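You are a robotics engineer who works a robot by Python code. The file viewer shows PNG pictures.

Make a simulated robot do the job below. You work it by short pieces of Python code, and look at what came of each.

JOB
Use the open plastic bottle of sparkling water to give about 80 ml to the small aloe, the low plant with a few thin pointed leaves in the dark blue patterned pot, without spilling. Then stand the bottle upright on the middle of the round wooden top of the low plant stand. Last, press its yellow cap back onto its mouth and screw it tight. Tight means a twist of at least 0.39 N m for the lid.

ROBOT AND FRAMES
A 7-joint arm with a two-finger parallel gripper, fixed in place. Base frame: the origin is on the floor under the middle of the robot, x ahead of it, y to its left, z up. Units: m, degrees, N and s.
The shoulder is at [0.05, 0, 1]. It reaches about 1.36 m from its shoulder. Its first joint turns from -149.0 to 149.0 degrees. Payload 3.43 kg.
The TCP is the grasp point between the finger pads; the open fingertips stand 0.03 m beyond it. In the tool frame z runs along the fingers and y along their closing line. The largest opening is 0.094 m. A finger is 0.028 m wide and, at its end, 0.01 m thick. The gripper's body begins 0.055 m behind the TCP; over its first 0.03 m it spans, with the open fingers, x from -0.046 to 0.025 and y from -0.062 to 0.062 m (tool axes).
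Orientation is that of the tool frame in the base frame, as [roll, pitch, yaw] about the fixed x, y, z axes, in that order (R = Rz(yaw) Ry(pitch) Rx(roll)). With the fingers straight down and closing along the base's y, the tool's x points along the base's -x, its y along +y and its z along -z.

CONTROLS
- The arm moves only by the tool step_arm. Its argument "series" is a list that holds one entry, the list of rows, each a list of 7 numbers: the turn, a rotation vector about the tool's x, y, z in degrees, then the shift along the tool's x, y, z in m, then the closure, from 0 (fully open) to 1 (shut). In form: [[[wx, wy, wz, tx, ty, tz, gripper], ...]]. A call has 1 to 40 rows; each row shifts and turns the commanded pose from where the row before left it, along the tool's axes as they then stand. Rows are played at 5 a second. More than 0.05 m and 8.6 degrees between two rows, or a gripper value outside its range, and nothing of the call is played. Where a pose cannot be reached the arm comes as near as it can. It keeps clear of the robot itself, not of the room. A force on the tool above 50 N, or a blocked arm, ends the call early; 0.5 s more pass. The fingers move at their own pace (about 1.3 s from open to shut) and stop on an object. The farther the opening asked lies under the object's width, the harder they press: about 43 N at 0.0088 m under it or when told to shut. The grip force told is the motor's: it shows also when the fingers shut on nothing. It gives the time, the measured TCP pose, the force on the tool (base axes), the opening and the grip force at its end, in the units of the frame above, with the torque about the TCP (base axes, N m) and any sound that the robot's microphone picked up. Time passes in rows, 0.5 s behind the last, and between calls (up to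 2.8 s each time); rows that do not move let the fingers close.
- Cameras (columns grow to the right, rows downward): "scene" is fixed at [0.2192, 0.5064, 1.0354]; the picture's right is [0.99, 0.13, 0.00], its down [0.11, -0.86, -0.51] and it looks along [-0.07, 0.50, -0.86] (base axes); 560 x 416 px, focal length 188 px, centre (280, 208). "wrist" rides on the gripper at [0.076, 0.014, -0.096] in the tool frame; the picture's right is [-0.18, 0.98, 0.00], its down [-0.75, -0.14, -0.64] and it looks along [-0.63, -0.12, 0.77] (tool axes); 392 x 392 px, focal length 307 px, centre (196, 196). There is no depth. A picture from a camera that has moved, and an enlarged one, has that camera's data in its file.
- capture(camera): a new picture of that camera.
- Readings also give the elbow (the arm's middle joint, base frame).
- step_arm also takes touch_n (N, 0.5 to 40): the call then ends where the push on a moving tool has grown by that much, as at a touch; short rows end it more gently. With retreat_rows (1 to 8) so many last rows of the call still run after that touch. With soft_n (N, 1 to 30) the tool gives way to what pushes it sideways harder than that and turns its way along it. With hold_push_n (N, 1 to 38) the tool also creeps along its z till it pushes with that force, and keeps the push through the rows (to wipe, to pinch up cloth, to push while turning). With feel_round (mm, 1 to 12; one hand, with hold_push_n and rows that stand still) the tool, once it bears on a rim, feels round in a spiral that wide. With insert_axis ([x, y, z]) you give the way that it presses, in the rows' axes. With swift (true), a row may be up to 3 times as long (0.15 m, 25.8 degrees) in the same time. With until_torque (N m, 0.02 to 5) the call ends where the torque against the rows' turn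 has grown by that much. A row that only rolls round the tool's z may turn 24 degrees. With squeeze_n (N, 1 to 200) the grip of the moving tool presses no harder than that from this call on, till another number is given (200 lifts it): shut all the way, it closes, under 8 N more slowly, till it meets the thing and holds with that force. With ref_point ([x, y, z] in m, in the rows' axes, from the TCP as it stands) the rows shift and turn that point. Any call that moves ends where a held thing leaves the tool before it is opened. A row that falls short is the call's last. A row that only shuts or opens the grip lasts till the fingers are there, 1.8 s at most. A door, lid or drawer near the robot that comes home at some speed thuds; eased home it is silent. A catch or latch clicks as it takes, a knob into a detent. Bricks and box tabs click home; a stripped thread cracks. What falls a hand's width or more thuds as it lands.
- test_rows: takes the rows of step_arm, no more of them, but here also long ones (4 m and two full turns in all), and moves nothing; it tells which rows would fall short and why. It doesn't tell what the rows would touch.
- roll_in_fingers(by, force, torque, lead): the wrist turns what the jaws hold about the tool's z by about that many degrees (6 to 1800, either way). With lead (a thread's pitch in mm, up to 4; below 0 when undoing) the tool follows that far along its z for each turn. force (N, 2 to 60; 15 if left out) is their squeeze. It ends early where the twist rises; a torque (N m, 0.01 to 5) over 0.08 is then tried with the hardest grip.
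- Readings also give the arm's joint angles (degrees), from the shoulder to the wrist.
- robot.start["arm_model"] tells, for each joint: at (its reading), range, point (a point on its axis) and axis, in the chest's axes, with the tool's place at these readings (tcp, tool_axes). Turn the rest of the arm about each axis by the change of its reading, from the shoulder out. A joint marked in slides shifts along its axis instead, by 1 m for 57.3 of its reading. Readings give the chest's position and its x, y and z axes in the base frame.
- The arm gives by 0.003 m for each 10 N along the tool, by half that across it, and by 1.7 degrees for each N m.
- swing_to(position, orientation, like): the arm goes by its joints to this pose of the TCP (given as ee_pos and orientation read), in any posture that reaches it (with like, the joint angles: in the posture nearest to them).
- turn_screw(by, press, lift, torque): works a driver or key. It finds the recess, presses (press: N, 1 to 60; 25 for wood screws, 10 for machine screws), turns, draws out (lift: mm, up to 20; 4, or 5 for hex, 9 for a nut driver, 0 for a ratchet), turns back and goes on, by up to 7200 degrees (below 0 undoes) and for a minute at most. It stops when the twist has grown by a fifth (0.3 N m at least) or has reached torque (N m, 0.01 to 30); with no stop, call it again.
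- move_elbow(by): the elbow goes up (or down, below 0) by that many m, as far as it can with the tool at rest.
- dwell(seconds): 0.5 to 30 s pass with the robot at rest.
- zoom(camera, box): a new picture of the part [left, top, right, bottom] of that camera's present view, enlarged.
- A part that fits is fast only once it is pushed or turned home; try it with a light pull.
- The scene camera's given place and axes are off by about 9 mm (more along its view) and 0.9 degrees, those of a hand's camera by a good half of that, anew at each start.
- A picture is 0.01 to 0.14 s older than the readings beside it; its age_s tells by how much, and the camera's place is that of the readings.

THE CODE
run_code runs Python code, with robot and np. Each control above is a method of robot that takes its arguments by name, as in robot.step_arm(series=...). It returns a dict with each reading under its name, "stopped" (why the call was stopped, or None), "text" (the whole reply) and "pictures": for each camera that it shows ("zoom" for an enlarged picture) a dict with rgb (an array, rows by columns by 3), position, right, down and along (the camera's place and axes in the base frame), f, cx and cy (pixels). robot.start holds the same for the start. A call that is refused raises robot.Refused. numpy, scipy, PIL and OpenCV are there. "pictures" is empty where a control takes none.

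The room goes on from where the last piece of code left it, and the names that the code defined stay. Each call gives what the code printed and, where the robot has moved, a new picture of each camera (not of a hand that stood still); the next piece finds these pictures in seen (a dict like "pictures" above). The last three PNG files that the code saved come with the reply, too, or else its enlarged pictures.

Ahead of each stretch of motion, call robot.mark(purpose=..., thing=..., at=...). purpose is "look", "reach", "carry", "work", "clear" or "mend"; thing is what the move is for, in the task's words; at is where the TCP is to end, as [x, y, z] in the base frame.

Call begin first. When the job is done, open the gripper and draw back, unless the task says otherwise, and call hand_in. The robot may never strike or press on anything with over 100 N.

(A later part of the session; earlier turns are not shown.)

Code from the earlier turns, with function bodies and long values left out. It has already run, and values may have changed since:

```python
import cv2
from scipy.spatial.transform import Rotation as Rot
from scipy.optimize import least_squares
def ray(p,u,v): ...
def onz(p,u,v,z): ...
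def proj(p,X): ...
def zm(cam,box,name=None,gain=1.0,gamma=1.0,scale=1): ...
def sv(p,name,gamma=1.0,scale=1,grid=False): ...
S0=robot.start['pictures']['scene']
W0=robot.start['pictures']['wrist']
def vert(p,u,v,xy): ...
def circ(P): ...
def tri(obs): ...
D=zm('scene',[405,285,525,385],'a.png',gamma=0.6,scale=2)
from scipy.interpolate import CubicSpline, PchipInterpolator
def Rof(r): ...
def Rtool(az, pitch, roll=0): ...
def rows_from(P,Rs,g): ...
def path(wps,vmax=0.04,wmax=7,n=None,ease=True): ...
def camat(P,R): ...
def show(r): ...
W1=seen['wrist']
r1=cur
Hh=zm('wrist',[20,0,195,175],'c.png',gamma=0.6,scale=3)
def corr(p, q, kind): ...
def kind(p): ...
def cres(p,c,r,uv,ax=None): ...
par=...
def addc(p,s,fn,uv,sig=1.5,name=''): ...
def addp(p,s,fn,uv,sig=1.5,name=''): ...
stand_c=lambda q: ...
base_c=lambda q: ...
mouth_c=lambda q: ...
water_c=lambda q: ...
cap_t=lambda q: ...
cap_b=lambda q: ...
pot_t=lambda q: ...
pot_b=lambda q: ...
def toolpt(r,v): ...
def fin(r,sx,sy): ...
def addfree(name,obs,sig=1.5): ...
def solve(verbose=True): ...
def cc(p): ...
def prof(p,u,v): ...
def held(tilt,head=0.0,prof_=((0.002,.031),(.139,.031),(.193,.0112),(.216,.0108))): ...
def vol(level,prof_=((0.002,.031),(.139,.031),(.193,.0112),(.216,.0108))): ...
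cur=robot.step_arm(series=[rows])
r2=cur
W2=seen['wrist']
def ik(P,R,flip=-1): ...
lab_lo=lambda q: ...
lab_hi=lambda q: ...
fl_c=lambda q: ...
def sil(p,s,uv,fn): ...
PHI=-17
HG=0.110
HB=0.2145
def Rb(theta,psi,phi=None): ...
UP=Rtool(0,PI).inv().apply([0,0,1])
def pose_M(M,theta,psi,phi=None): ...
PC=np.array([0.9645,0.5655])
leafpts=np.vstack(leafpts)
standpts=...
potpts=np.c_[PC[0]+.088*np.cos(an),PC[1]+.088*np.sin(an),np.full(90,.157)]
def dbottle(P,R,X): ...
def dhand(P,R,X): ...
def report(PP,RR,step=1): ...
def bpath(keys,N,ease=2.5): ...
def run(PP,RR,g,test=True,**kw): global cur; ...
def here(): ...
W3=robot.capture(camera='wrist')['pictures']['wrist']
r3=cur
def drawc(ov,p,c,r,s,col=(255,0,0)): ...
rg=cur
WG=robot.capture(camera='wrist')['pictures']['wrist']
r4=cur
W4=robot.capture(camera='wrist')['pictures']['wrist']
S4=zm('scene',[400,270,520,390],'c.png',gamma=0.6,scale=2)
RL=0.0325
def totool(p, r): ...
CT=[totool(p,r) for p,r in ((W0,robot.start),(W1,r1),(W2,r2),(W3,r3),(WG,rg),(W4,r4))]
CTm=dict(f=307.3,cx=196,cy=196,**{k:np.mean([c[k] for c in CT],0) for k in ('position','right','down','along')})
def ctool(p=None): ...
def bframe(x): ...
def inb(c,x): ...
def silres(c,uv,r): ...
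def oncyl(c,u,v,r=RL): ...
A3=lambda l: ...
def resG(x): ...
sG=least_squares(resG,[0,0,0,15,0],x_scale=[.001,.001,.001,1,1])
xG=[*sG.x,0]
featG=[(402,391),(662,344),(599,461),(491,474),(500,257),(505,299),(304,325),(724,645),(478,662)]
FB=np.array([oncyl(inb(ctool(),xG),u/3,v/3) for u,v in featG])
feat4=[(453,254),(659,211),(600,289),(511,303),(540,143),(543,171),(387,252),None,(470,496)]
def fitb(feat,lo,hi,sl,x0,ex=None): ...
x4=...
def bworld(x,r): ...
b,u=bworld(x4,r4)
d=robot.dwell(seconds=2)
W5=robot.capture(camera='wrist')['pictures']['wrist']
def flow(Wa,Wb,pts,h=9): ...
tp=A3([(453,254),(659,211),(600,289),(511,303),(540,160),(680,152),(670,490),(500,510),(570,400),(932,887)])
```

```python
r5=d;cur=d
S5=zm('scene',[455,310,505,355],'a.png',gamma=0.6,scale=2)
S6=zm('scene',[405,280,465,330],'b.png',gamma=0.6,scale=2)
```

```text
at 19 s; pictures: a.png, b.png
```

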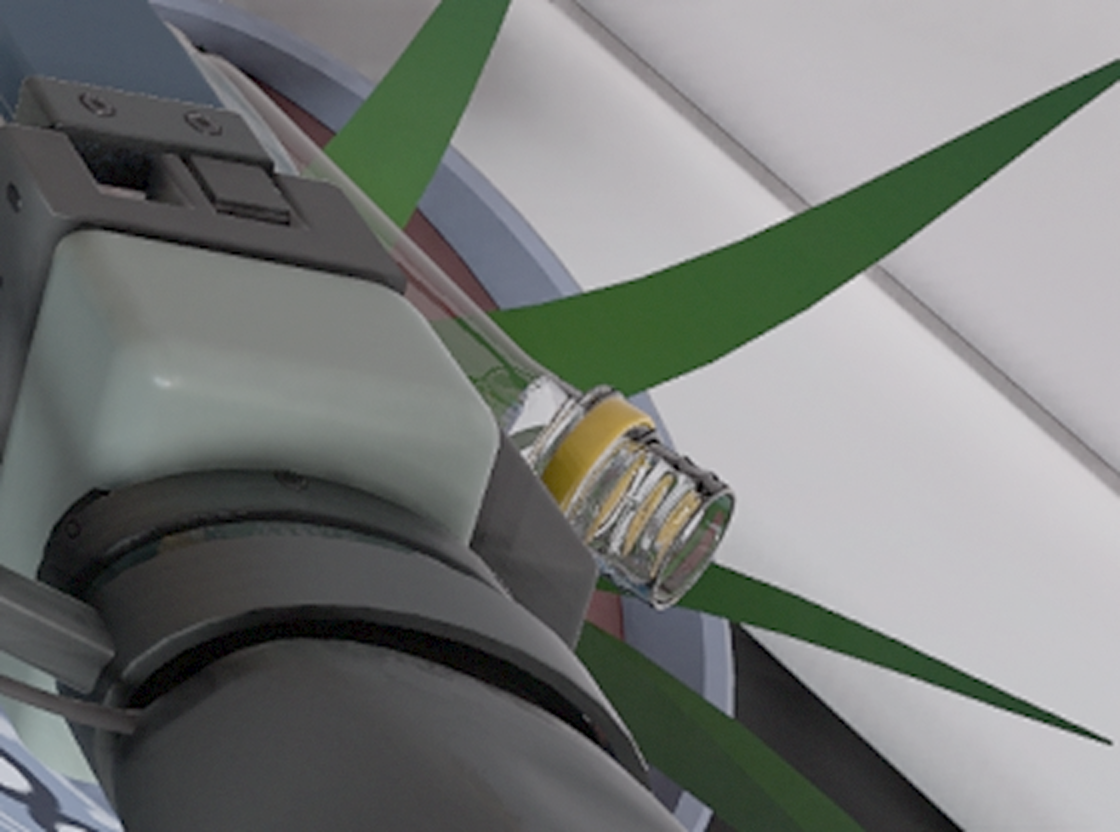

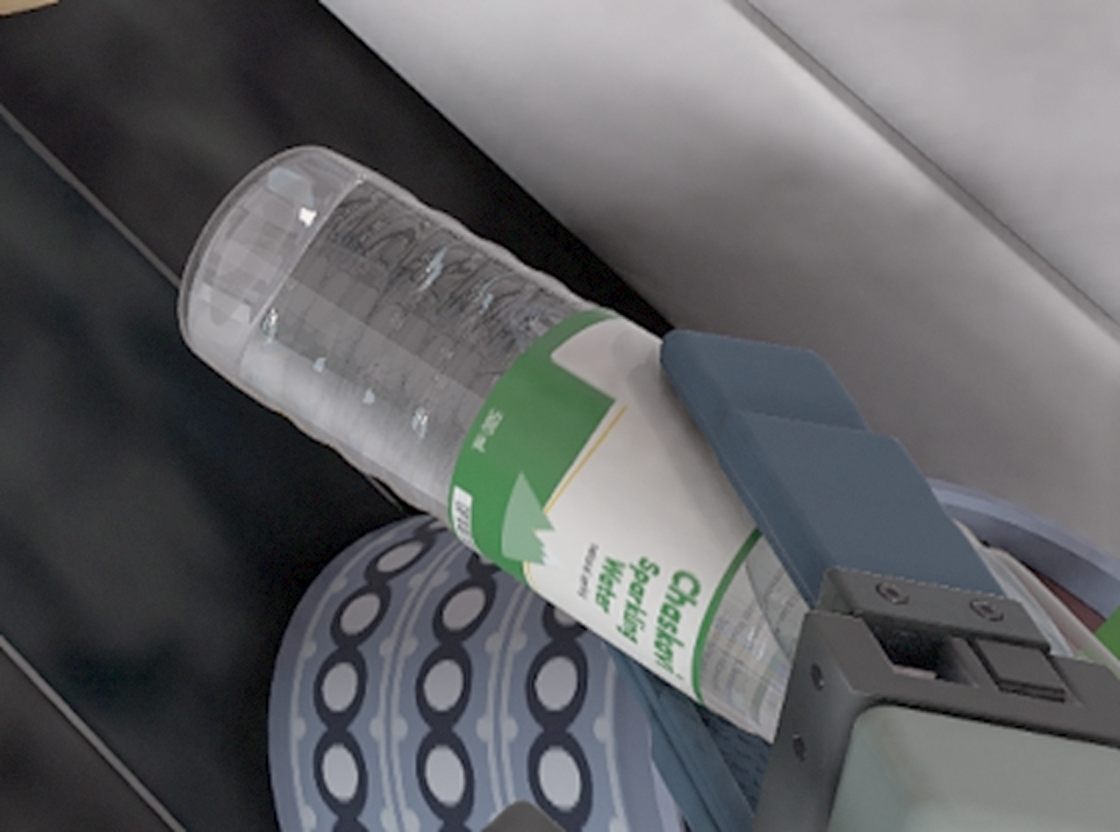

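```python
def exS(x,sh=(0,0,0)):
    o=[]
    for p,items in ((S5,[(HB,.013,[(728,486),(735,505),(720,552),(690,592),(662,608),(652,595),(665,550),(700,502)])]),
                    (S6,[(0.003,.030,[(181,300),(200,245),(245,185),(295,149)]),(par['label'][0],RL,[(447,515),(460,445),(505,372),(560,323),(600,309)]),(par['label'][1],RL,[(703,695),(703,650),(725,590),(762,535)])])):
        c=totool(cc(p),r5);c['position']=c['position']+np.array(sh);c=inb(c,x)
        for h,r,uv in items: o.append(cres(c,[0,0,h],r,np.array(uv)/2)/2)
        if p is S6:
            o.append(silres(c,np.array([(615,312),(660,337),(480,555),(600,635),(695,698)])/2,RL)/2)
            o.append((proj(c,FB[[1,2]])-np.array([(522,470),(554,530)])/2).ravel()/2)
    return np.concatenate(o)
lo4=[(378,240),(420,185),(520,139),(620,125),(720,139),(785,185)];hi4=[(402,600),(470,573),(600,545),(740,536),(850,548)];sl4=[(376,270),(386,430),(398,585),(806,250),(827,380),(850,535)]
def res5(y):
    x=y[:6];c=inb(ctool(),x);ii=[0,1,2,3,4,5,6,8]
    return np.r_[(proj(c,FB[ii])-A3([feat4[i] for i in ii])).ravel(),cres(c,[0,0,par['label'][0]],RL,A3(lo4)),cres(c,[0,0,par['label'][1]],RL,A3(hi4)),silres(c,A3(sl4),RL),exS(x,y[6:9]),y[6:9]/.003]
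s=least_squares(res5,np.r_[x4,0,0,0],x_scale=[.001]*3+[1]*3+[.001]*3,loss='soft_l1');print(s.x,s.fun.round(1))
x5=s.x[:6];b,u=bworld(x5,r5);print('base',b,'mouth',b+HB*u,'tilt',np.degrees(np.arccos(u[2])),'az',np.degrees(np.arctan2(u[1],u[0])))
o_,Rm_=bframe(x5);UP=Rm_.apply([0,0,1]);MO=o_+HB*UP;print(UP,MO)
print('body gap',[dbottle(np.zeros(3),Rot.identity(),np.array([[xx,0,-.055]])) for xx in (-.02,-.025,-.035,-.046)])
report([here()[0]],[here()[1]])
```

```text
[-0.003   0.0005  0.0103 48.1174  1.0776 -1.0489  0.001  -0.0004  0.0036] [-0.4  0.5 -0.3  0.8  0.6  0.8  0.4  0.8  0.1  0.4 -0.9  0.3 -0.3 -0.3
  2.4 -1.6 -1.   0.4  0.6  0.5 -0.  -1.9 -0.9 -4.5 -3.7 -4.6 -0.6 -1.7
 -0.8 -0.6 -0.6 -0.6 -1.1 -0.4  0.2  1.4  1.  -0.9 -1.   0.4  0.4 -0.1
 -0.4 -1.1 -0.7  0.7  1.1  0.5 -0.4 -0.8 -0.6  0.2  0.6  0.  -0.4 -0.1
 -0.4 -0.6 -0.9  0.7  0.4  1.6  0.7  0.3 -0.1  1.2]
base [0.7888 0.6817 0.1829] mouth [0.8884 0.5491 0.3189] tilt 50.66154734921177 az -53.07015055409382
[-0.6675 -0.0188 -0.7444] [-0.0728 -0.0015 -0.0675]
body gap [np.float64(0.00932107788886325), np.float64(0.006912995505242736), np.float64(0.0024275662848264857), np.float64(0.0017345084403219413)]
0 tcp [0.835 0.606 0.258] tilt 51 q [-32.  54.  16.  73. -32. -28.] bottle: leaf 0.031 stand 0.075 pot 0.069 hand: 0.013 0.085 0.043
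at 19 s; pictures: none, as the robot has not moved
```

```python
PI=48.0
def mkRc():
    u0=Rtool(0,PI).inv().apply([0,0,1]);ax=np.cross(UP,u0);return Rot.from_rotvec(ax/np.linalg.norm(ax)*np.arcsin(np.linalg.norm(ax)))
Rc=mkRc()
def Rb(theta,psi,phi=None):
    phi=PHI if phi is None else phi
    ax=np.array([-np.sin(np.radians(phi)),np.cos(np.radians(phi)),0])
    return Rot.from_rotvec(ax*np.radians(theta))*Rtool(psi,PI)*Rc
def params(P,R):
    u=R.apply(UP);t=np.degrees(np.arccos(np.clip(u[2],-1,1)));phi=np.degrees(np.arctan2(u[1],u[0]))
    ax=np.array([-np.sin(np.radians(phi)),np.cos(np.radians(phi)),0])
    z=(Rot.from_rotvec(-ax*np.radians(t))*R*Rc.inv()).apply([0,0,1])
    return [*(P+R.apply(MO)),t,np.degrees(np.arctan2(z[1],z[0])),phi]
print(params(*here()))
boxes=[([-.015,.032,-.055],[.015,.055,.03]),([-.015,-.055,-.055],[.015,-.032,.03]),([-.028,-.064,-.13],[.028,.064,-.055]),([-.052,-.022,-.11],[0,.022,-.055]),([.03,-.01,-.135],[.11,.04,-.08]),([-.05,-.05,-.26],[.05,.05,-.13])]
out=[]
for phi in (-50,-40,-30,-22,-15):
  for rel in (35,50,65,78):
    for az_l in (150,160,170):
      for z in (.245,.26,.275):
        Mx=PC+0.04*np.array([np.cos(np.radians(az_l)),np.sin(np.radians(az_l))])
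        cl=[]
        for t,dz in ((74,.012),(82,0)):
            P,R=pose_M([*Mx,z+dz],t,phi+rel,phi)
            cl.append([min(dbottle(P,R,leafpts),dbottle(P,R,potpts)),min(dhand(P,R,leafpts),dhand(P,R,potpts)),dbottle(P,R,standpts)])
        cl=np.min(cl,0);out.append((phi,rel,az_l,z,*cl.round(3),*ik(P,R)[2:].round(0),round(np.degrees((R*Rof(cur).inv()).magnitude()))))
for z in (.245,.26,.275):
    for o in sorted([o for o in out if o[3]==z],key=lambda o:-min(o[4:7]))[:7]: print([float(a) for a in o])
```

```text
[np.float64(0.8884488086284528), np.float64(0.5490723616422583), np.float64(0.3189070567926079), np.float64(50.66154734921177), np.float64(21.29689618820847), np.float64(-53.07015055409382)]
[-50.0, 35.0, 150.0, 0.245, 0.001, 0.0, 0.036, 19.0, 60.0, -55.0, 26.0, 49.0]
[-50.0, 35.0, 160.0, 0.245, 0.0, 0.0, 0.037, 19.0, 60.0, -55.0, 26.0, 49.0]
[-50.0, 35.0, 170.0, 0.245, 0.0, 0.0, 0.039, 19.0, 60.0, -55.0, 26.0, 49.0]
[-50.0, 50.0, 150.0, 0.245, 0.001, 0.0, 0.036, 19.0, 73.0, -51.0, 6.0, 39.0]
[-50.0, 50.0, 160.0, 0.245, 0.0, 0.0, 0.037, 19.0, 73.0, -51.0, 5.0, 39.0]
[-50.0, 50.0, 170.0, 0.245, 0.0, 0.0, 0.039, 19.0, 73.0, -52.0, 5.0, 39.0]
[-50.0, 65.0, 150.0, 0.245, 0.001, 0.0, 0.036, 19.0, 87.0, -52.0, -16.0, 32.0]
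[-50.0, 35.0, 150.0, 0.26, 0.0, 0.0, 0.032, 19.0, 60.0, -55.0, 27.0, 49.0]
[-50.0, 35.0, 160.0, 0.26, 0.0, 0.0, 0.033, 19.0, 60.0, -55.0, 27.0, 49.0]
[-50.0, 35.0, 170.0, 0.26, 0.0, 0.0, 0.035, 19.0, 60.0, -55.0, 26.0, 49.0]
[-50.0, 50.0, 150.0, 0.26, 0.0, 0.0, 0.032, 19.0, 73.0, -52.0, 6.0, 39.0]
[-50.0, 50.0, 160.0, 0.26, 0.0, 0.0, 0.033, 19.0, 73.0, -52.0, 6.0, 39.0]
[-50.0, 50.0, 170.0, 0.26, 0.0, 0.0, 0.035, 18.0, 73.0, -52.0, 6.0, 39.0]
[-50.0, 65.0, 150.0, 0.26, 0.0, 0.0, 0.032, 19.0, 87.0, -52.0, -15.0, 32.0]
[-30.0, 35.0, 150.0, 0.275, 0.012, 0.005, 0.03, 19.0, 53.0, -71.0, 17.0, 48.0]
[-50.0, 35.0, 170.0, 0.275, 0.004, 0.004, 0.035, 18.0, 60.0, -56.0, 27.0, 49.0]
[-50.0, 35.0, 150.0, 0.275, 0.003, 0.004, 0.031, 19.0, 60.0, -55.0, 28.0, 49.0]
[-50.0, 35.0, 160.0, 0.275, 0.003, 0.005, 0.032, 19.0, 60.0, -55.0, 27.0, 49.0]
[-40.0, 35.0, 150.0, 0.275, 0.006, 0.002, 0.031, 19.0, 57.0, -63.0, 22.0, 47.0]
[-22.0, 35.0, 150.0, 0.275, 0.017, 0.002, 0.037, 19.0, 50.0, -77.0, 12.0, 49.0]
[-50.0, 50.0, 150.0, 0.275, 0.003, 0.0, 0.031, 18.0, 72.0, -52.0, 7.0, 39.0]
at 19 s; pictures: none, as the robot has not moved
```

```python
# better leaf curves: triangulate mid-lines from the two earlier views
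def leafcurve(uvD,uvH,tip):
    pD,pH=cc(D),cc(Hh);out=[]
    Hs=np.array(uvH,float)/3;sH=np.r_[0,np.cumsum(np.linalg.norm(np.diff(Hs,axis=0),axis=1))];Hf=PchipInterpolator(sH,Hs)(np.linspace(0,sH[-1],100))
    for u,v in uvD:
        best=min((tri([(pD,u/2,v/2),(pH,a,b)]) for a,b in Hf),key=lambda t:t[1][0]);out.append(best[0])
    return np.array(out)
print(leafcurve([(560,420),(650,470),(750,550),(865,656)],[(550,530),(520,670),(455,800),(385,925),(314,1025)],0))
print(leafcurve([(495,355),(512,300),(523,229)],[(570,530),(610,600),(680,680),(778,775)],0))
print(leafpts[150:175:4]);print(leafpts[25:50:4])
rng=np.random.default_rng(0)
def score(v,z):
    phi,rel,dx,dy=v;Mx=PC+[dx,dy];cl=[]
    for t,dz in ((74,.008),(82,0)):
        P,R=pose_M([*Mx,z+dz],t,phi+rel,phi)
        cl.append([min(dbottle(P,R,leafpts),dbottle(P,R,potpts)),min(dhand(P,R,leafpts),dhand(P,R,potpts)),dbottle(P,R,standpts)-.01,(18.9-ik(P,R)[2])*2/57.3+.02])
    return np.min(cl,0),ik(P,R)
for z in (.26,.28,.30,.32,.34):
    res=[]
    for i in range(1500):
        r_=rng.uniform(.02,.045);a_=rng.uniform(np.radians(90),np.radians(230))
        v=[rng.uniform(-60,10),rng.uniform(-30,88),r_*np.cos(a_),r_*np.sin(a_)]
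        c,q=score(v,z);res.append((c.min(),v,c,q))
    res.sort(key=lambda t:-t[0])
    for r_ in res[:4]: print(z,np.round(r_[1],3),r_[2].round(3),r_[3].round(0))
```

```text
[[0.9499 0.5578 0.1734]
 [0.9478 0.5416 0.2139]
 [0.9267 0.517  0.2698]
 [0.9054 0.4895 0.3224]]
[[0.9435 0.5819 0.1558]
 [0.922  0.6019 0.2003]
 [0.9021 0.6264 0.2413]]
[[0.9584 0.5579 0.125 ]
 [0.9546 0.5532 0.1582]
 [0.9478 0.5446 0.1915]
 [0.9389 0.5336 0.2247]
 [0.9283 0.5205 0.258 ]
 [0.9164 0.5056 0.2912]
 [0.9032 0.4891 0.3245]]
[[0.9583 0.5716 0.125 ]
 [0.9544 0.5753 0.1444]
 [0.9474 0.5821 0.1638]
 [0.9384 0.591  0.1831]
 [0.9277 0.6014 0.2025]
 [0.9155 0.6133 0.2219]
 [0.9021 0.6264 0.2413]]
0.26 [-39.02   19.877  -0.04    0.01 ] [0.004 0.006 0.021 0.002] [-31.  59.  19.  47. -69.  38.]
0.26 [-55.482  37.004  -0.016   0.038] [0.005 0.002 0.023 0.003] [-32.  58.  19.  62. -50.  28.]
0.26 [-53.967  21.448  -0.038   0.02 ] [0.001 0.013 0.023 0.008] [-32.  59.  19.  52. -58.  46.]
0.26 [-43.276  38.048  -0.022   0.035] [0.001 0.003 0.021 0.002] [-31.  58.  19.  60. -59.  20.]
0.28 [-59.562  33.791  -0.021   0.036] [0.015 0.021 0.021 0.018] [-32.  59.  19.  60. -48.  36.]
0.28 [-59.563  28.292  -0.026   0.032] [0.011 0.027 0.021 0.016] [-32.  60.  19.  56. -51.  43.]
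0.28 [-54.831  39.349  -0.009   0.037] [0.015 0.014 0.027 0.011] [-32.  59.  19.  64. -50.  26.]
0.28 [-42.081  13.172  -0.032  -0.022] [0.015 0.012 0.05  0.011] [-29.  60.  19.  44. -72.  46.]
0.3 [-58.398  34.087  -0.029   0.028] [0.024 0.032 0.024 0.037] [-32.  60.  18.  60. -49.  35.]
0.3 [-55.235  35.75   -0.034   0.026] [0.023 0.027 0.023 0.041] [-32.  59.  18.  61. -51.  31.]
0.3 [-47.489  12.435  -0.034  -0.022] [0.023 0.027 0.049 0.024] [-30.  61.  19.  45. -70.  51.]
0.3 [-47.197  37.694  -0.018   0.035] [0.023 0.027 0.024 0.022] [-31.  60.  19.  60. -57.  25.]
0.32 [-41.168  17.696  -0.032  -0.019] [0.04  0.04  0.049 0.036] [-29.  62.  18.  45. -72.  42.]
0.32 [-39.957  20.982  -0.036  -0.003] [0.042 0.038 0.036 0.036] [-30.  62.  18.  47. -70.  38.]
0.32 [-59.799  36.714  -0.021   0.019] [0.037 0.036 0.038 0.048] [-31.  60.  18.  61. -48.  33.]
0.32 [-56.323  30.55   -0.025   0.017] [0.036 0.04  0.037 0.043] [-31.  61.  18.  56. -54.  39.]
0.34 [-55.91   19.203  -0.029  -0.011] [0.05  0.056 0.051 0.051] [-30.  63.  18.  49. -61.  51.]
0.34 [-58.766  21.077  -0.019  -0.01 ] [0.048 0.048 0.061 0.048] [-30.  63.  18.  50. -58.  51.]
0.34 [-55.575  25.909  -0.037  -0.016] [0.052 0.054 0.048 0.07 ] [-30.  62.  17.  53. -58.  43.]
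0.34 [-52.65   26.441  -0.025  -0.003] [0.051 0.052 0.047 0.053] [-30.  62.  18.  52. -60.  41.]
at 19 s; pictures: none, as the robot has not moved
```

```python
for phi in (-56,-50,-44):
  for rel in (30,38,46,54):
    c,q=score([phi,rel,-.030,.022],.293);P,R=pose_M([*(PC+[-.03,.022]),.293],80,phi+rel,phi)
    los=np.array([S0['position']+(np.array([*(PC+[-.03,.022]),z])-S0['position'])*t for t in np.linspace(.5,.99,80) for z in (.285,)])
    print(phi,rel,c.round(3),q.round(0),'sight',round(dhand(P,R,los),3))
PHI=-52;PSI=PHI+38;Mxy=PC+[-.030,.022]
p0=params(*here())
keys=[[0,*p0],[1,0.914,0.573,0.322,60,2,-52.5],[2,*Mxy,.305,70,PSI,PHI]]
PP,RR=bpath(keys,10);report(PP,RR)
```

```text
-56 30 [0.015 0.026 0.028 0.03 ] [-32.  60.  19.  57. -53.  38.] sight 0.0
-56 38 [0.015 0.017 0.028 0.039] [-32.  59.  18.  63. -50.  28.] sight 0.0
-56 46 [0.015 0.013 0.028 0.045] [-31.  58.  18.  70. -47.  16.] sight 0.0
-56 54 [0.015 0.009 0.028 0.048] [-31.  57.  18.  78. -46.   4.] sight 0.0
-50 30 [0.014 0.021 0.025 0.027] [-31.  60.  19.  55. -58.  35.] sight 0.0
-50 38 [0.014 0.01  0.025 0.035] [-31.  59.  18.  61. -55.  25.] sight 0.0
-50 46 [0.014 0.003 0.025 0.041] [-31.  58.  18.  68. -53.  14.] sight 0.0
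-50 54 [0.014 0.    0.025 0.044] [-31.  57.  18.  75. -52.   3.] sight 0.0
-44 30 [0.015 0.021 0.022 0.023] [-31.  60.  19.  54. -62.  31.] sight 0.0
-44 38 [0.015 0.01  0.022 0.031] [-31.  59.  19.  60. -60.  22.] sight 0.0
-44 46 [0.015 0.    0.022 0.036] [-30.  58.  18.  66. -58.  11.] sight 0.0
-44 54 [0.015 0.    0.022 0.038] [-30.  57.  18.  73. -57.   1.] sight 0.0
0 tcp [0.835 0.606 0.258] tilt 51 q [-32.  54.  16.  73. -32. -28.] bottle: leaf 0.031 stand 0.075 pot 0.069 hand: 0.017 0.091 0.048
1 tcp [0.836 0.608 0.259] tilt 51 q [-32.  55.  16.  72. -32. -26.] bottle: leaf 0.030 stand 0.073 pot 0.070 hand: 0.018 0.089 0.049
2 tcp [0.839 0.614 0.263] tilt 53 q [-32.  55.  16.  68. -32. -20.] bottle: leaf 0.026 stand 0.067 pot 0.073 hand: 0.022 0.085 0.052
3 tcp [0.844 0.623 0.268] tilt 55 q [-33.  56.  16.  63. -33.  -9.] bottle: leaf 0.022 stand 0.059 pot 0.078 hand: 0.029 0.087 0.056
4 tcp [0.849 0.631 0.272] tilt 57 q [-33.  57.  17.  58. -34.   0.] bottle: leaf 0.020 stand 0.053 pot 0.083 hand: 0.036 0.092 0.061
5 tcp [0.854 0.638 0.277] tilt 60 q [-33.  58.  17.  55. -36.   9.] bottle: leaf 0.019 stand 0.048 pot 0.087 hand: 0.035 0.096 0.065
6 tcp [0.859 0.645 0.28 ] tilt 63 q [-33.  58.  17.  52. -39.  16.] bottle: leaf 0.018 stand 0.045 pot 0.091 hand: 0.035 0.103 0.069
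7 tcp [0.864 0.65  0.28 ] tilt 65 q [-33.  59.  17.  51. -42.  22.] bottle: leaf 0.016 stand 0.043 pot 0.092 hand: 0.035 0.111 0.072
8 tcp [0.868 0.656 0.279] tilt 68 q [-33.  59.  18.  50. -44.  27.] bottle: leaf 0.014 stand 0.043 pot 0.091 hand: 0.034 0.117 0.073
9 tcp [0.87  0.658 0.278] tilt 69 q [-33.  60.  18.  49. -46.  30.] bottle: leaf 0.013 stand 0.043 pot 0.090 hand: 0.033 0.118 0.074
10 tcp [0.871 0.659 0.278] tilt 70 q [-33.  60.  18.  49. -47.  31.] bottle: leaf 0.012 stand 0.043 pot 0.089 hand: 0.032 0.118 0.074
at 19 s; pictures: none, as the robot has not moved
```

```python
PHI=-50;PSI=PHI+33;Mxy=PC+[-.030,.020]
keys=[[0,*p0],[1,0.914,0.571,0.324,60,1,-51.5],[2,*Mxy,.310,70,PSI,PHI]]
PP,RR=bpath(keys,11);report(PP[::5],RR[::5])
robot.mark(purpose='carry',thing='bottle of sparkling water',at=PP[-1].tolist())
run(PP,RR,1)
cmd=(PP[-1],RR[-1])
robot.mark(purpose='work',thing='water for the aloe',at=PP[-1].tolist())
d=robot.dwell(seconds=3);cur=d;print(d['mean force'],params(*here()))
W6=robot.capture(camera='wrist')['pictures']['wrist'];print(flow(W5,W6,tp).round(2))
S7=zm('scene',[400,265,520,385],'c.png',gamma=0.6,scale=2);sv(W6,'b.png',0.9,3)
```

```text
0 tcp [0.835 0.606 0.258] tilt 51 q [-32.  54.  16.  73. -32. -28.] bottle: leaf 0.031 stand 0.075 pot 0.069 hand: 0.017 0.091 0.048
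1 tcp [0.851 0.633 0.277] tilt 59 q [-33.  58.  17.  54. -36.   8.] bottle: leaf 0.021 stand 0.049 pot 0.087 hand: 0.035 0.098 0.065
2 tcp [0.868 0.655 0.283] tilt 70 q [-33.  60.  18.  45. -50.  35.] bottle: leaf 0.016 stand 0.041 pot 0.094 hand: 0.038 0.119 0.081
{'stopped': None, 'time_s': 21.8, 'ee_pos': [0.8687, 0.6545, 0.2838], 'orientation': [147.3, -20.8, 156.7], 'force': [0.4, -1.0, -4.1], 'ft_torque': [-0.1, -0.05, -0.01], 'opening': 0.0654, 'grip_force': 24.1, 'joint angles': [-32.6, 60.5, 18.1, 18.2, 45.1, -50.9, 35.6]}
err [-0.0004 -0.0007  0.0006] [0.0987 0.1634 0.3001]
[-0.05, 0.07, -4.06] [np.float64(0.9344793327437629), np.float64(0.5852085808441887), np.float64(0.31062416161771683), np.float64(70.09121890355975), np.float64(-16.71163709135374), np.float64(-49.693805025109334)]
[[  0.04  -0.08]
 [ -0.14  -0.03]
 [  0.01  -0.11]
 [  0.03  -0.29]
 [  0.14  -0.27]
 [-13.34  -3.56]
 [ -0.04  -0.26]
 [  0.02  -0.29]
 [  0.    -0.22]
 [ -0.72  -0.17]]
at 25 s; pictures: scene, wrist, c.png, b.png
```

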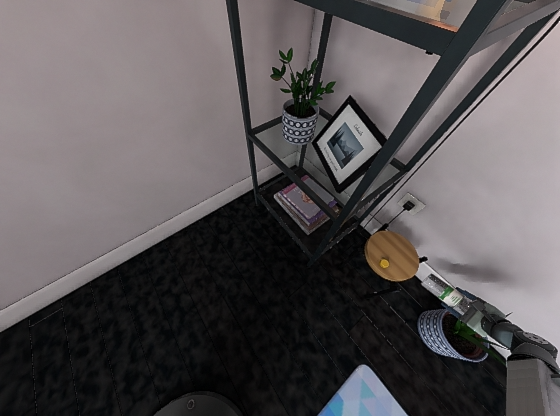

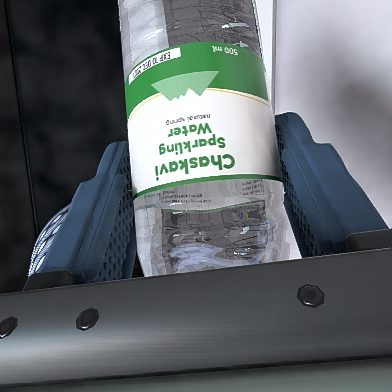

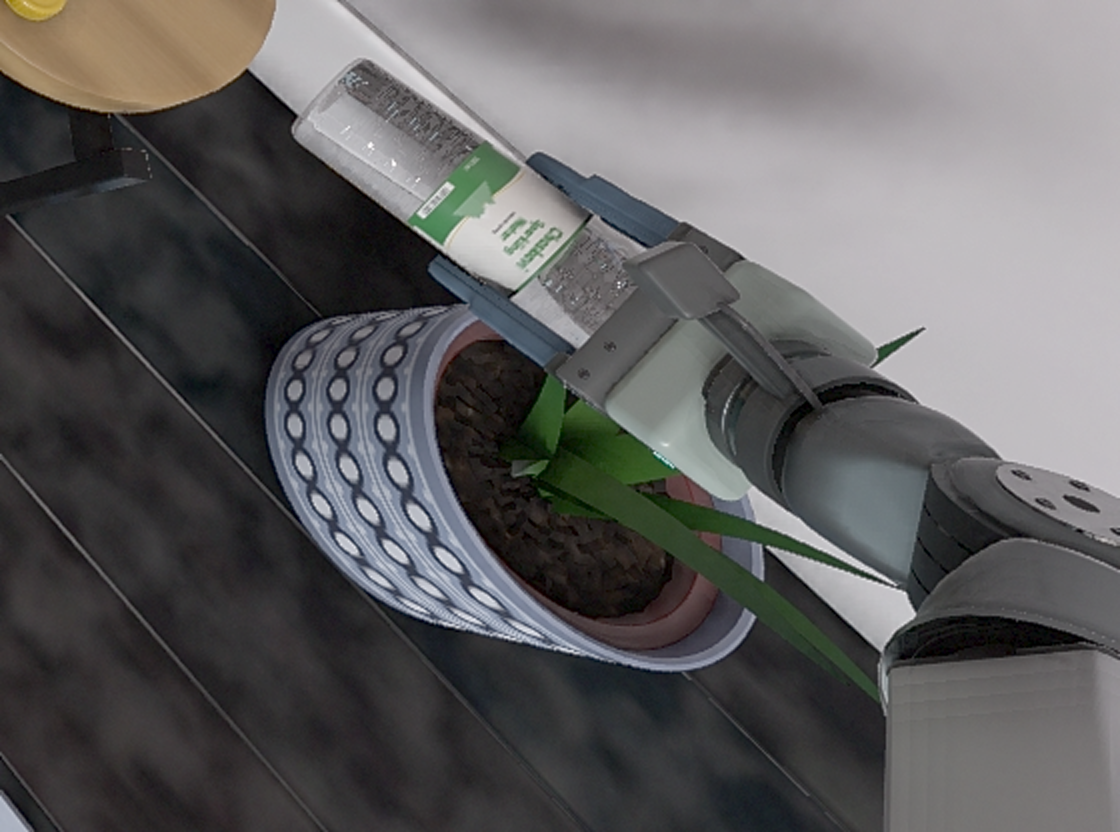

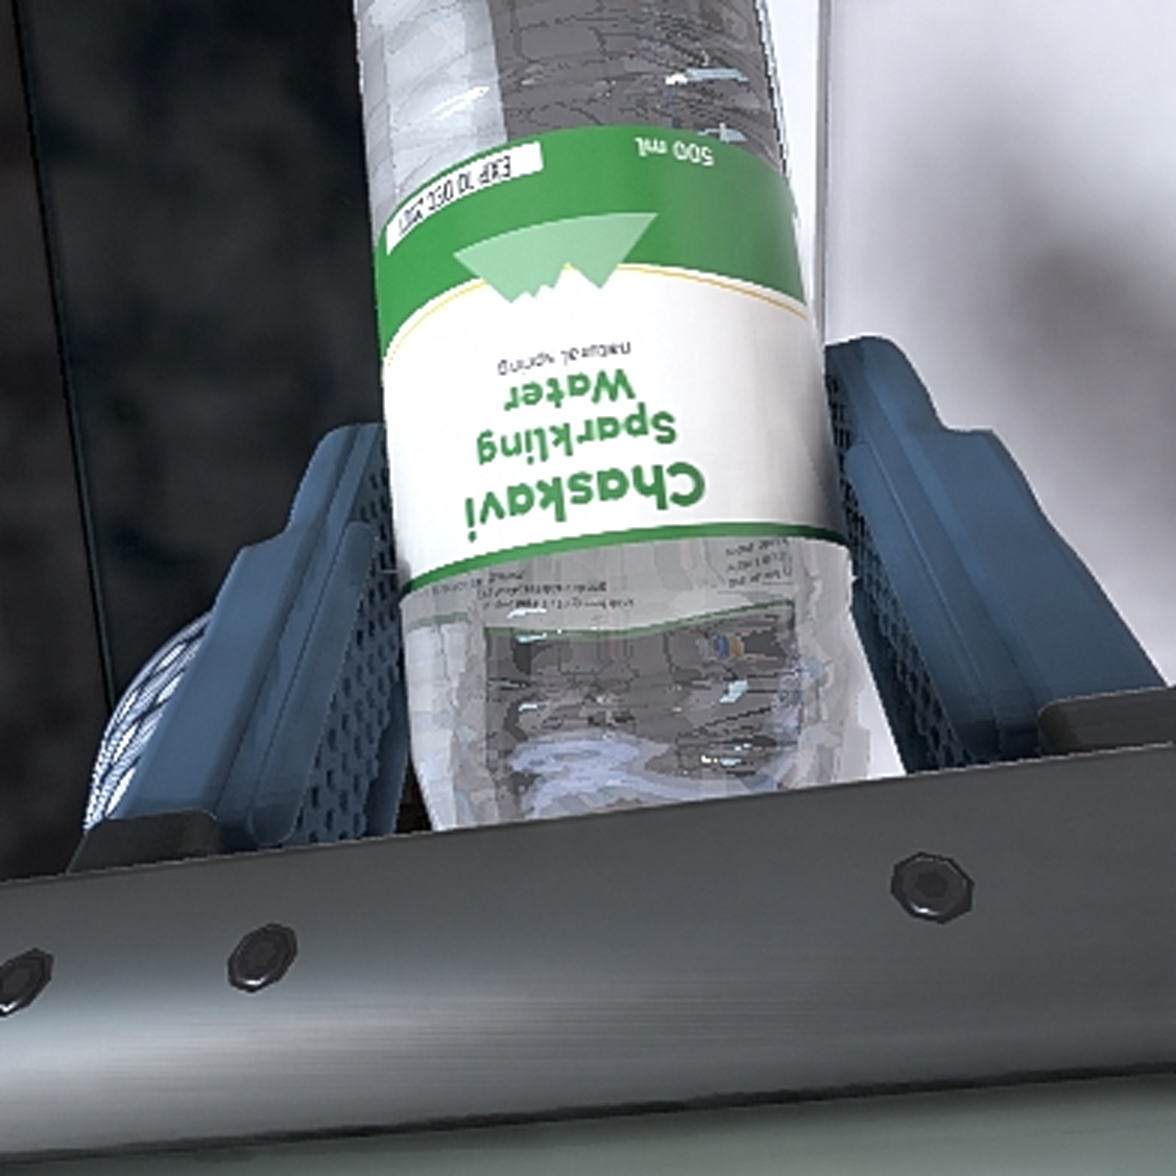

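```python
base_f=[]
for i in range(3):
    d=robot.dwell(seconds=5);base_f.append(d['mean force']);print(d['time_s'],d['mean force'],d['ft_torque'])
cur=d
S8=zm('scene',[425,295,505,365],'c.png',gamma=0.55,scale=2)
Mw=np.array(params(*here())[:3]);print(proj(cc(S8),[[*Mw[:2],z] for z in (.3,.25,.2,.157,.127)])*2)
```

```text
29.9 [-0.03, -0.06, -4.05] [-0.12, -0.11, -0.01]
34.9 [-0.06, -0.03, -4.13] [-0.1, -0.07, -0.01]
39.9 [0.03, 0.01, -4.13] [-0.17, -0.1, 0.03]
[[857.9557 384.3861]
 [693.9308 379.7635]
 [549.6248 375.6966]
 [438.7149 372.5709]
 [367.5789 370.5661]]
at 40 s; pictures: scene, wrist, c.png
```

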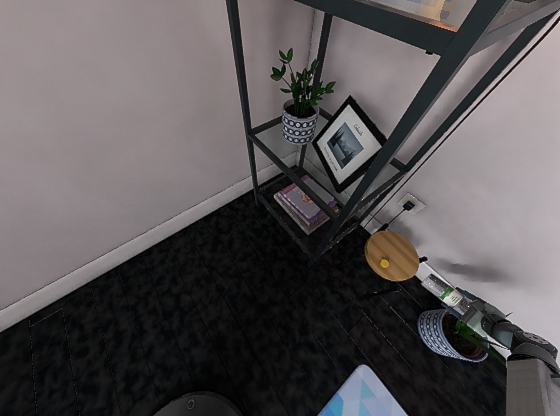

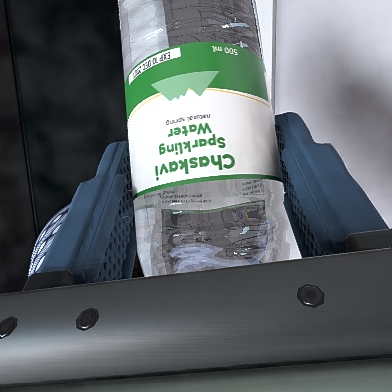

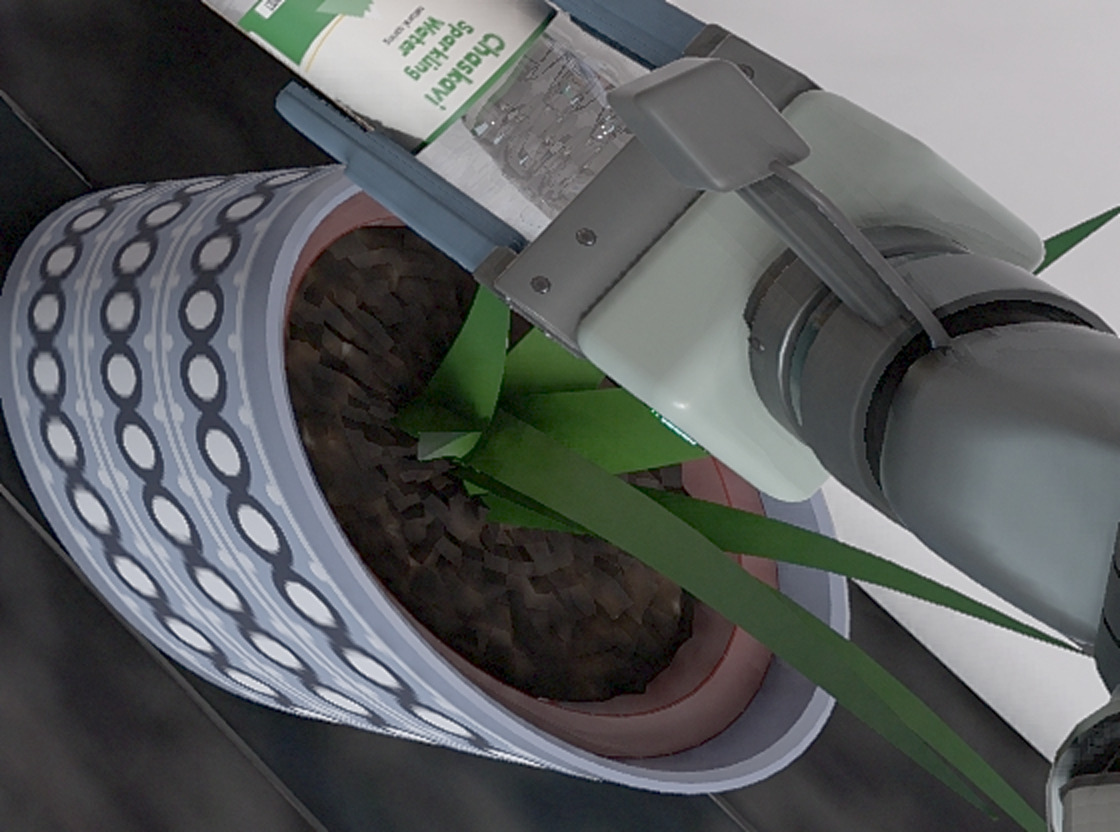

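```python
pf=((0.002,.0303),(.139,.0303),(.193,.0112),(.2145,.0108));V0=vol(.141,pf);print(V0,[(t,round(V0-held(t,0,pf))) for t in range(75,85)])
tilt=70
def Mz(t): return 0.310-(t-70)*0.0013
def tilt_to(t1,rate=1.0,hold=0):
    global tilt
    n=int(np.ceil(abs(t1-tilt)/rate));ts=np.r_[np.linspace(tilt,t1,n+1),[t1]*hold]
    o=[pose_M([*Mxy,Mz(t)],t,PSI,PHI) for t in ts];PP=np.array([a for a,b in o]);RR=Rot.concatenate([b for a,b in o])
    report(PP[-1:],RR[-1:]);run(PP,RR,1);tilt=t1;print('measured',np.round(params(*here()),4))
tilt_to(78,1.0)
S9=zm('scene',[425,295,505,365],'a.png',gamma=0.55,scale=2)
d=robot.dwell(seconds=2);print(d['mean force'])
S10=zm('scene',[425,295,505,365],'b.png',gamma=0.55,scale=2)
d=robot.dwell(seconds=4);print(d['mean force'],d['text']);cur=d
```

```text
400.77459122052744 [(75, -13), (76, -4), (77, 8), (78, 21), (79, 36), (80, 55), (81, 75), (82, 96), (83, 117), (84, 140)]
0 tcp [0.867 0.657 0.286] tilt 78 q [-32.  60.  18.  54. -55.  32.] bottle: leaf 0.017 stand 0.037 pot 0.096 hand: 0.025 0.119 0.089
{'stopped': None, 'time_s': 42.0, 'ee_pos': [0.8666, 0.6574, 0.2875], 'orientation': [143.1, -28.1, 158.3], 'force': [-0.3, 0.8, -4.7], 'ft_torque': [-0.12, -0.08, -0.04], 'opening': 0.0655, 'grip_force': 24.6, 'joint angles': [-31.6, 60.0, 18.4, 18.5, 53.9, -55.0, 32.2]}
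err [-0.0007  0.      0.0011] [0.3185 0.2726 0.1623]
measured [  0.934    0.5857   0.3     78.4192 -16.8406 -49.837 ]
[0.08, -0.15, -4.03]
[0.07, 0.12, -4.06] time_s: 50.0
ee_pos: [0.8667, 0.6572, 0.2879]
orientation: [143.1, -28.1, 158.3]
force: [0.4, 0.1, -4.0]
mean force: [0.07, 0.12, -4.06]
ft_torque: [-0.12, -0.04, 0.02]
opening: 0.0655
grip_force: 23.6
joint angles: [-31.6, 60.0, 18.4, 18.5, 53.9, -55.0, 32.2]
elbow: [0.8209, 0.4718, 0.4785]
chest position: [0.0004, 0.0001, 1.0014]
chest axes: [[1.0, 0.0, -0.0001], [0.0, 1.0, -0.0001], [0.0001, 0.0001, 1.0]]
at 50 s; pictures: scene, wrist, a.png, b.png
```

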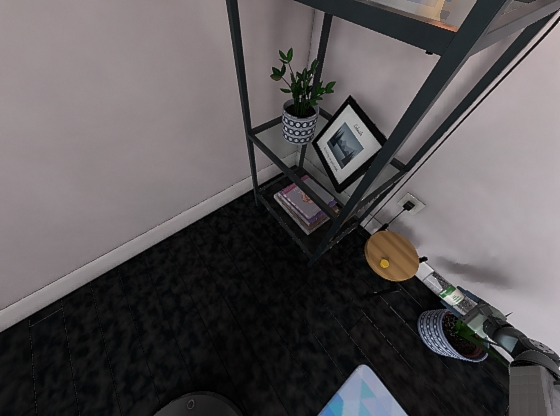

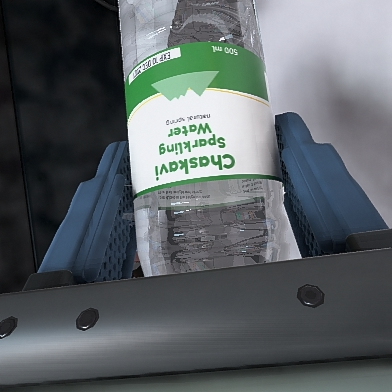

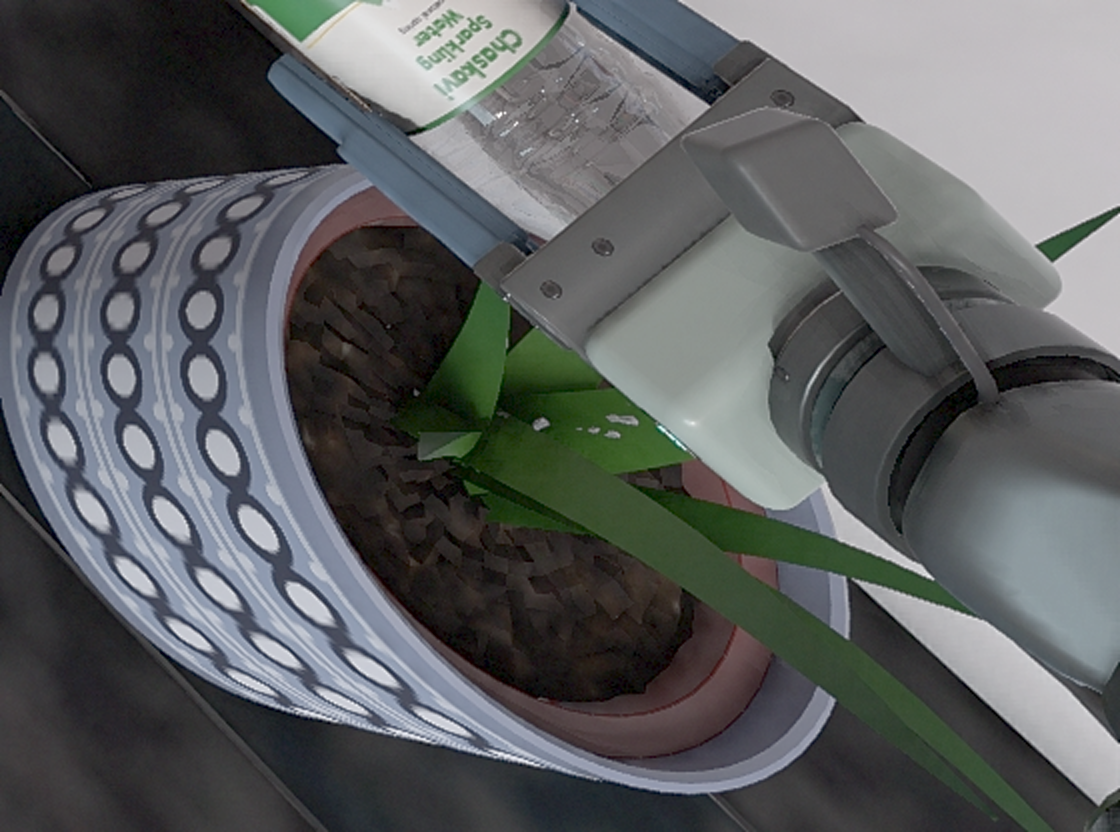

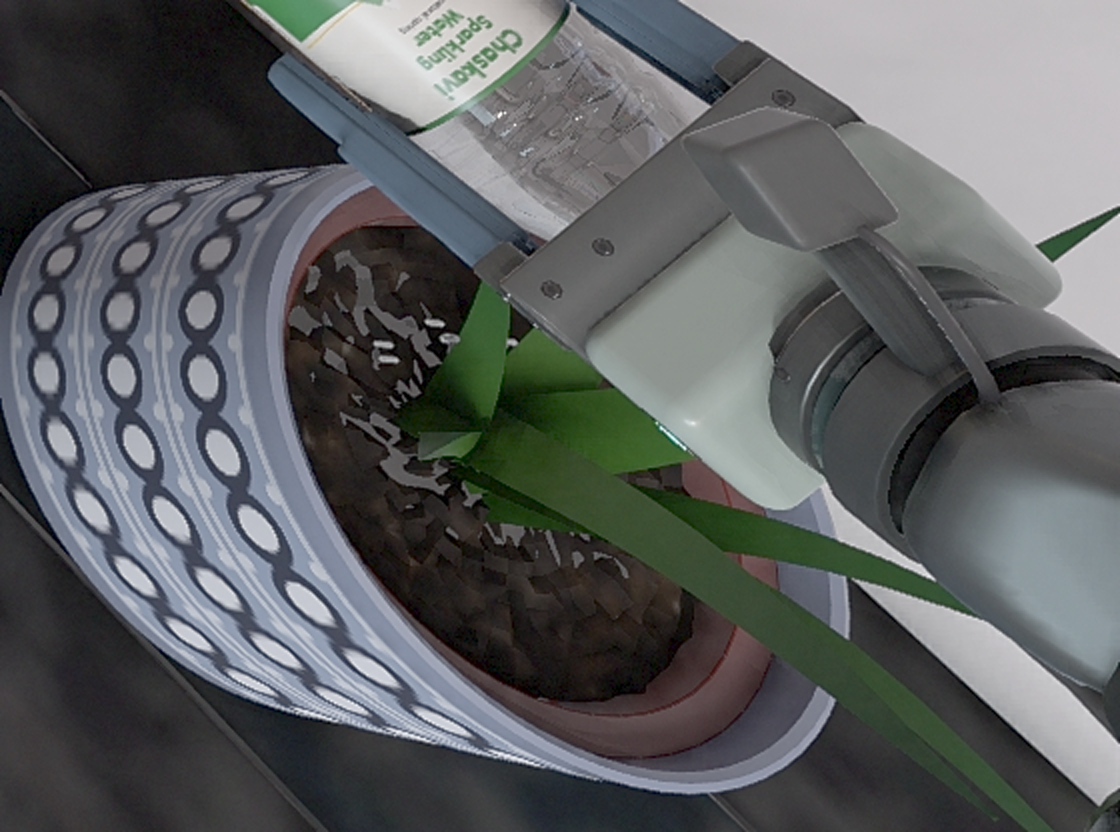

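```python
S11=zm('scene',[425,295,505,365],'a.png',gamma=0.55,scale=2)
S12=zm('scene',[400,260,520,380],'b.png',gamma=0.5,scale=2)
W7=robot.capture(camera='wrist')['pictures']['wrist'];print(flow(W5,W7,tp).round(2));sv(W7,'c.png',0.9,3)
for uv in [(383,347),(385,360),(435,323),(448,338),(511,343),(415,392),(541,425),(620,419)]:
    p=cc(S10);dd=ray(p,uv[0]/2,uv[1]/2);o=p['position']
    # meet the vertical plane through the mouth along the pour direction
    n=np.array([-np.sin(np.radians(PHI)),np.cos(np.radians(PHI)),0]);X=o+dd*((np.array([*Mxy,0])-o)@n)/(dd@n)
    print(uv,X.round(3),'ahead of mouth',round((X[:2]-Mxy)@[n[1],-n[0]],3),'r',round(np.hypot(*(X[:2]-PC)),3))
```

```text
[[ 0.01 -0.05]
 [-0.15 -0.02]
 [-0.04 -0.12]
 [-0.02 -0.33]
 [ 0.15 -0.29]
 [-4.16 -1.86]
 [-0.05 -0.3 ]
 [-0.   -0.32]
 [-0.02 -0.24]
 [-0.66 -0.18]]
(383, 347) [0.929 0.592 0.143] ahead of mouth -0.008 r 0.044
(385, 360) [0.932 0.588 0.139] ahead of mouth -0.004 r 0.04
(435, 323) [0.924 0.598 0.174] ahead of mouth -0.017 r 0.052
(448, 338) [0.927 0.594 0.174] ahead of mouth -0.012 r 0.047
(511, 343) [0.928 0.593 0.197] ahead of mouth -0.01 r 0.046
(415, 392) [0.939 0.58  0.139] ahead of mouth 0.007 r 0.029
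(541, 425) [0.945 0.573 0.178] ahead of mouth 0.017 r 0.02
(620, 419) [0.943 0.575 0.21 ] ahead of mouth 0.014 r 0.023
at 51 s; pictures: a.png, b.png, c.png
```

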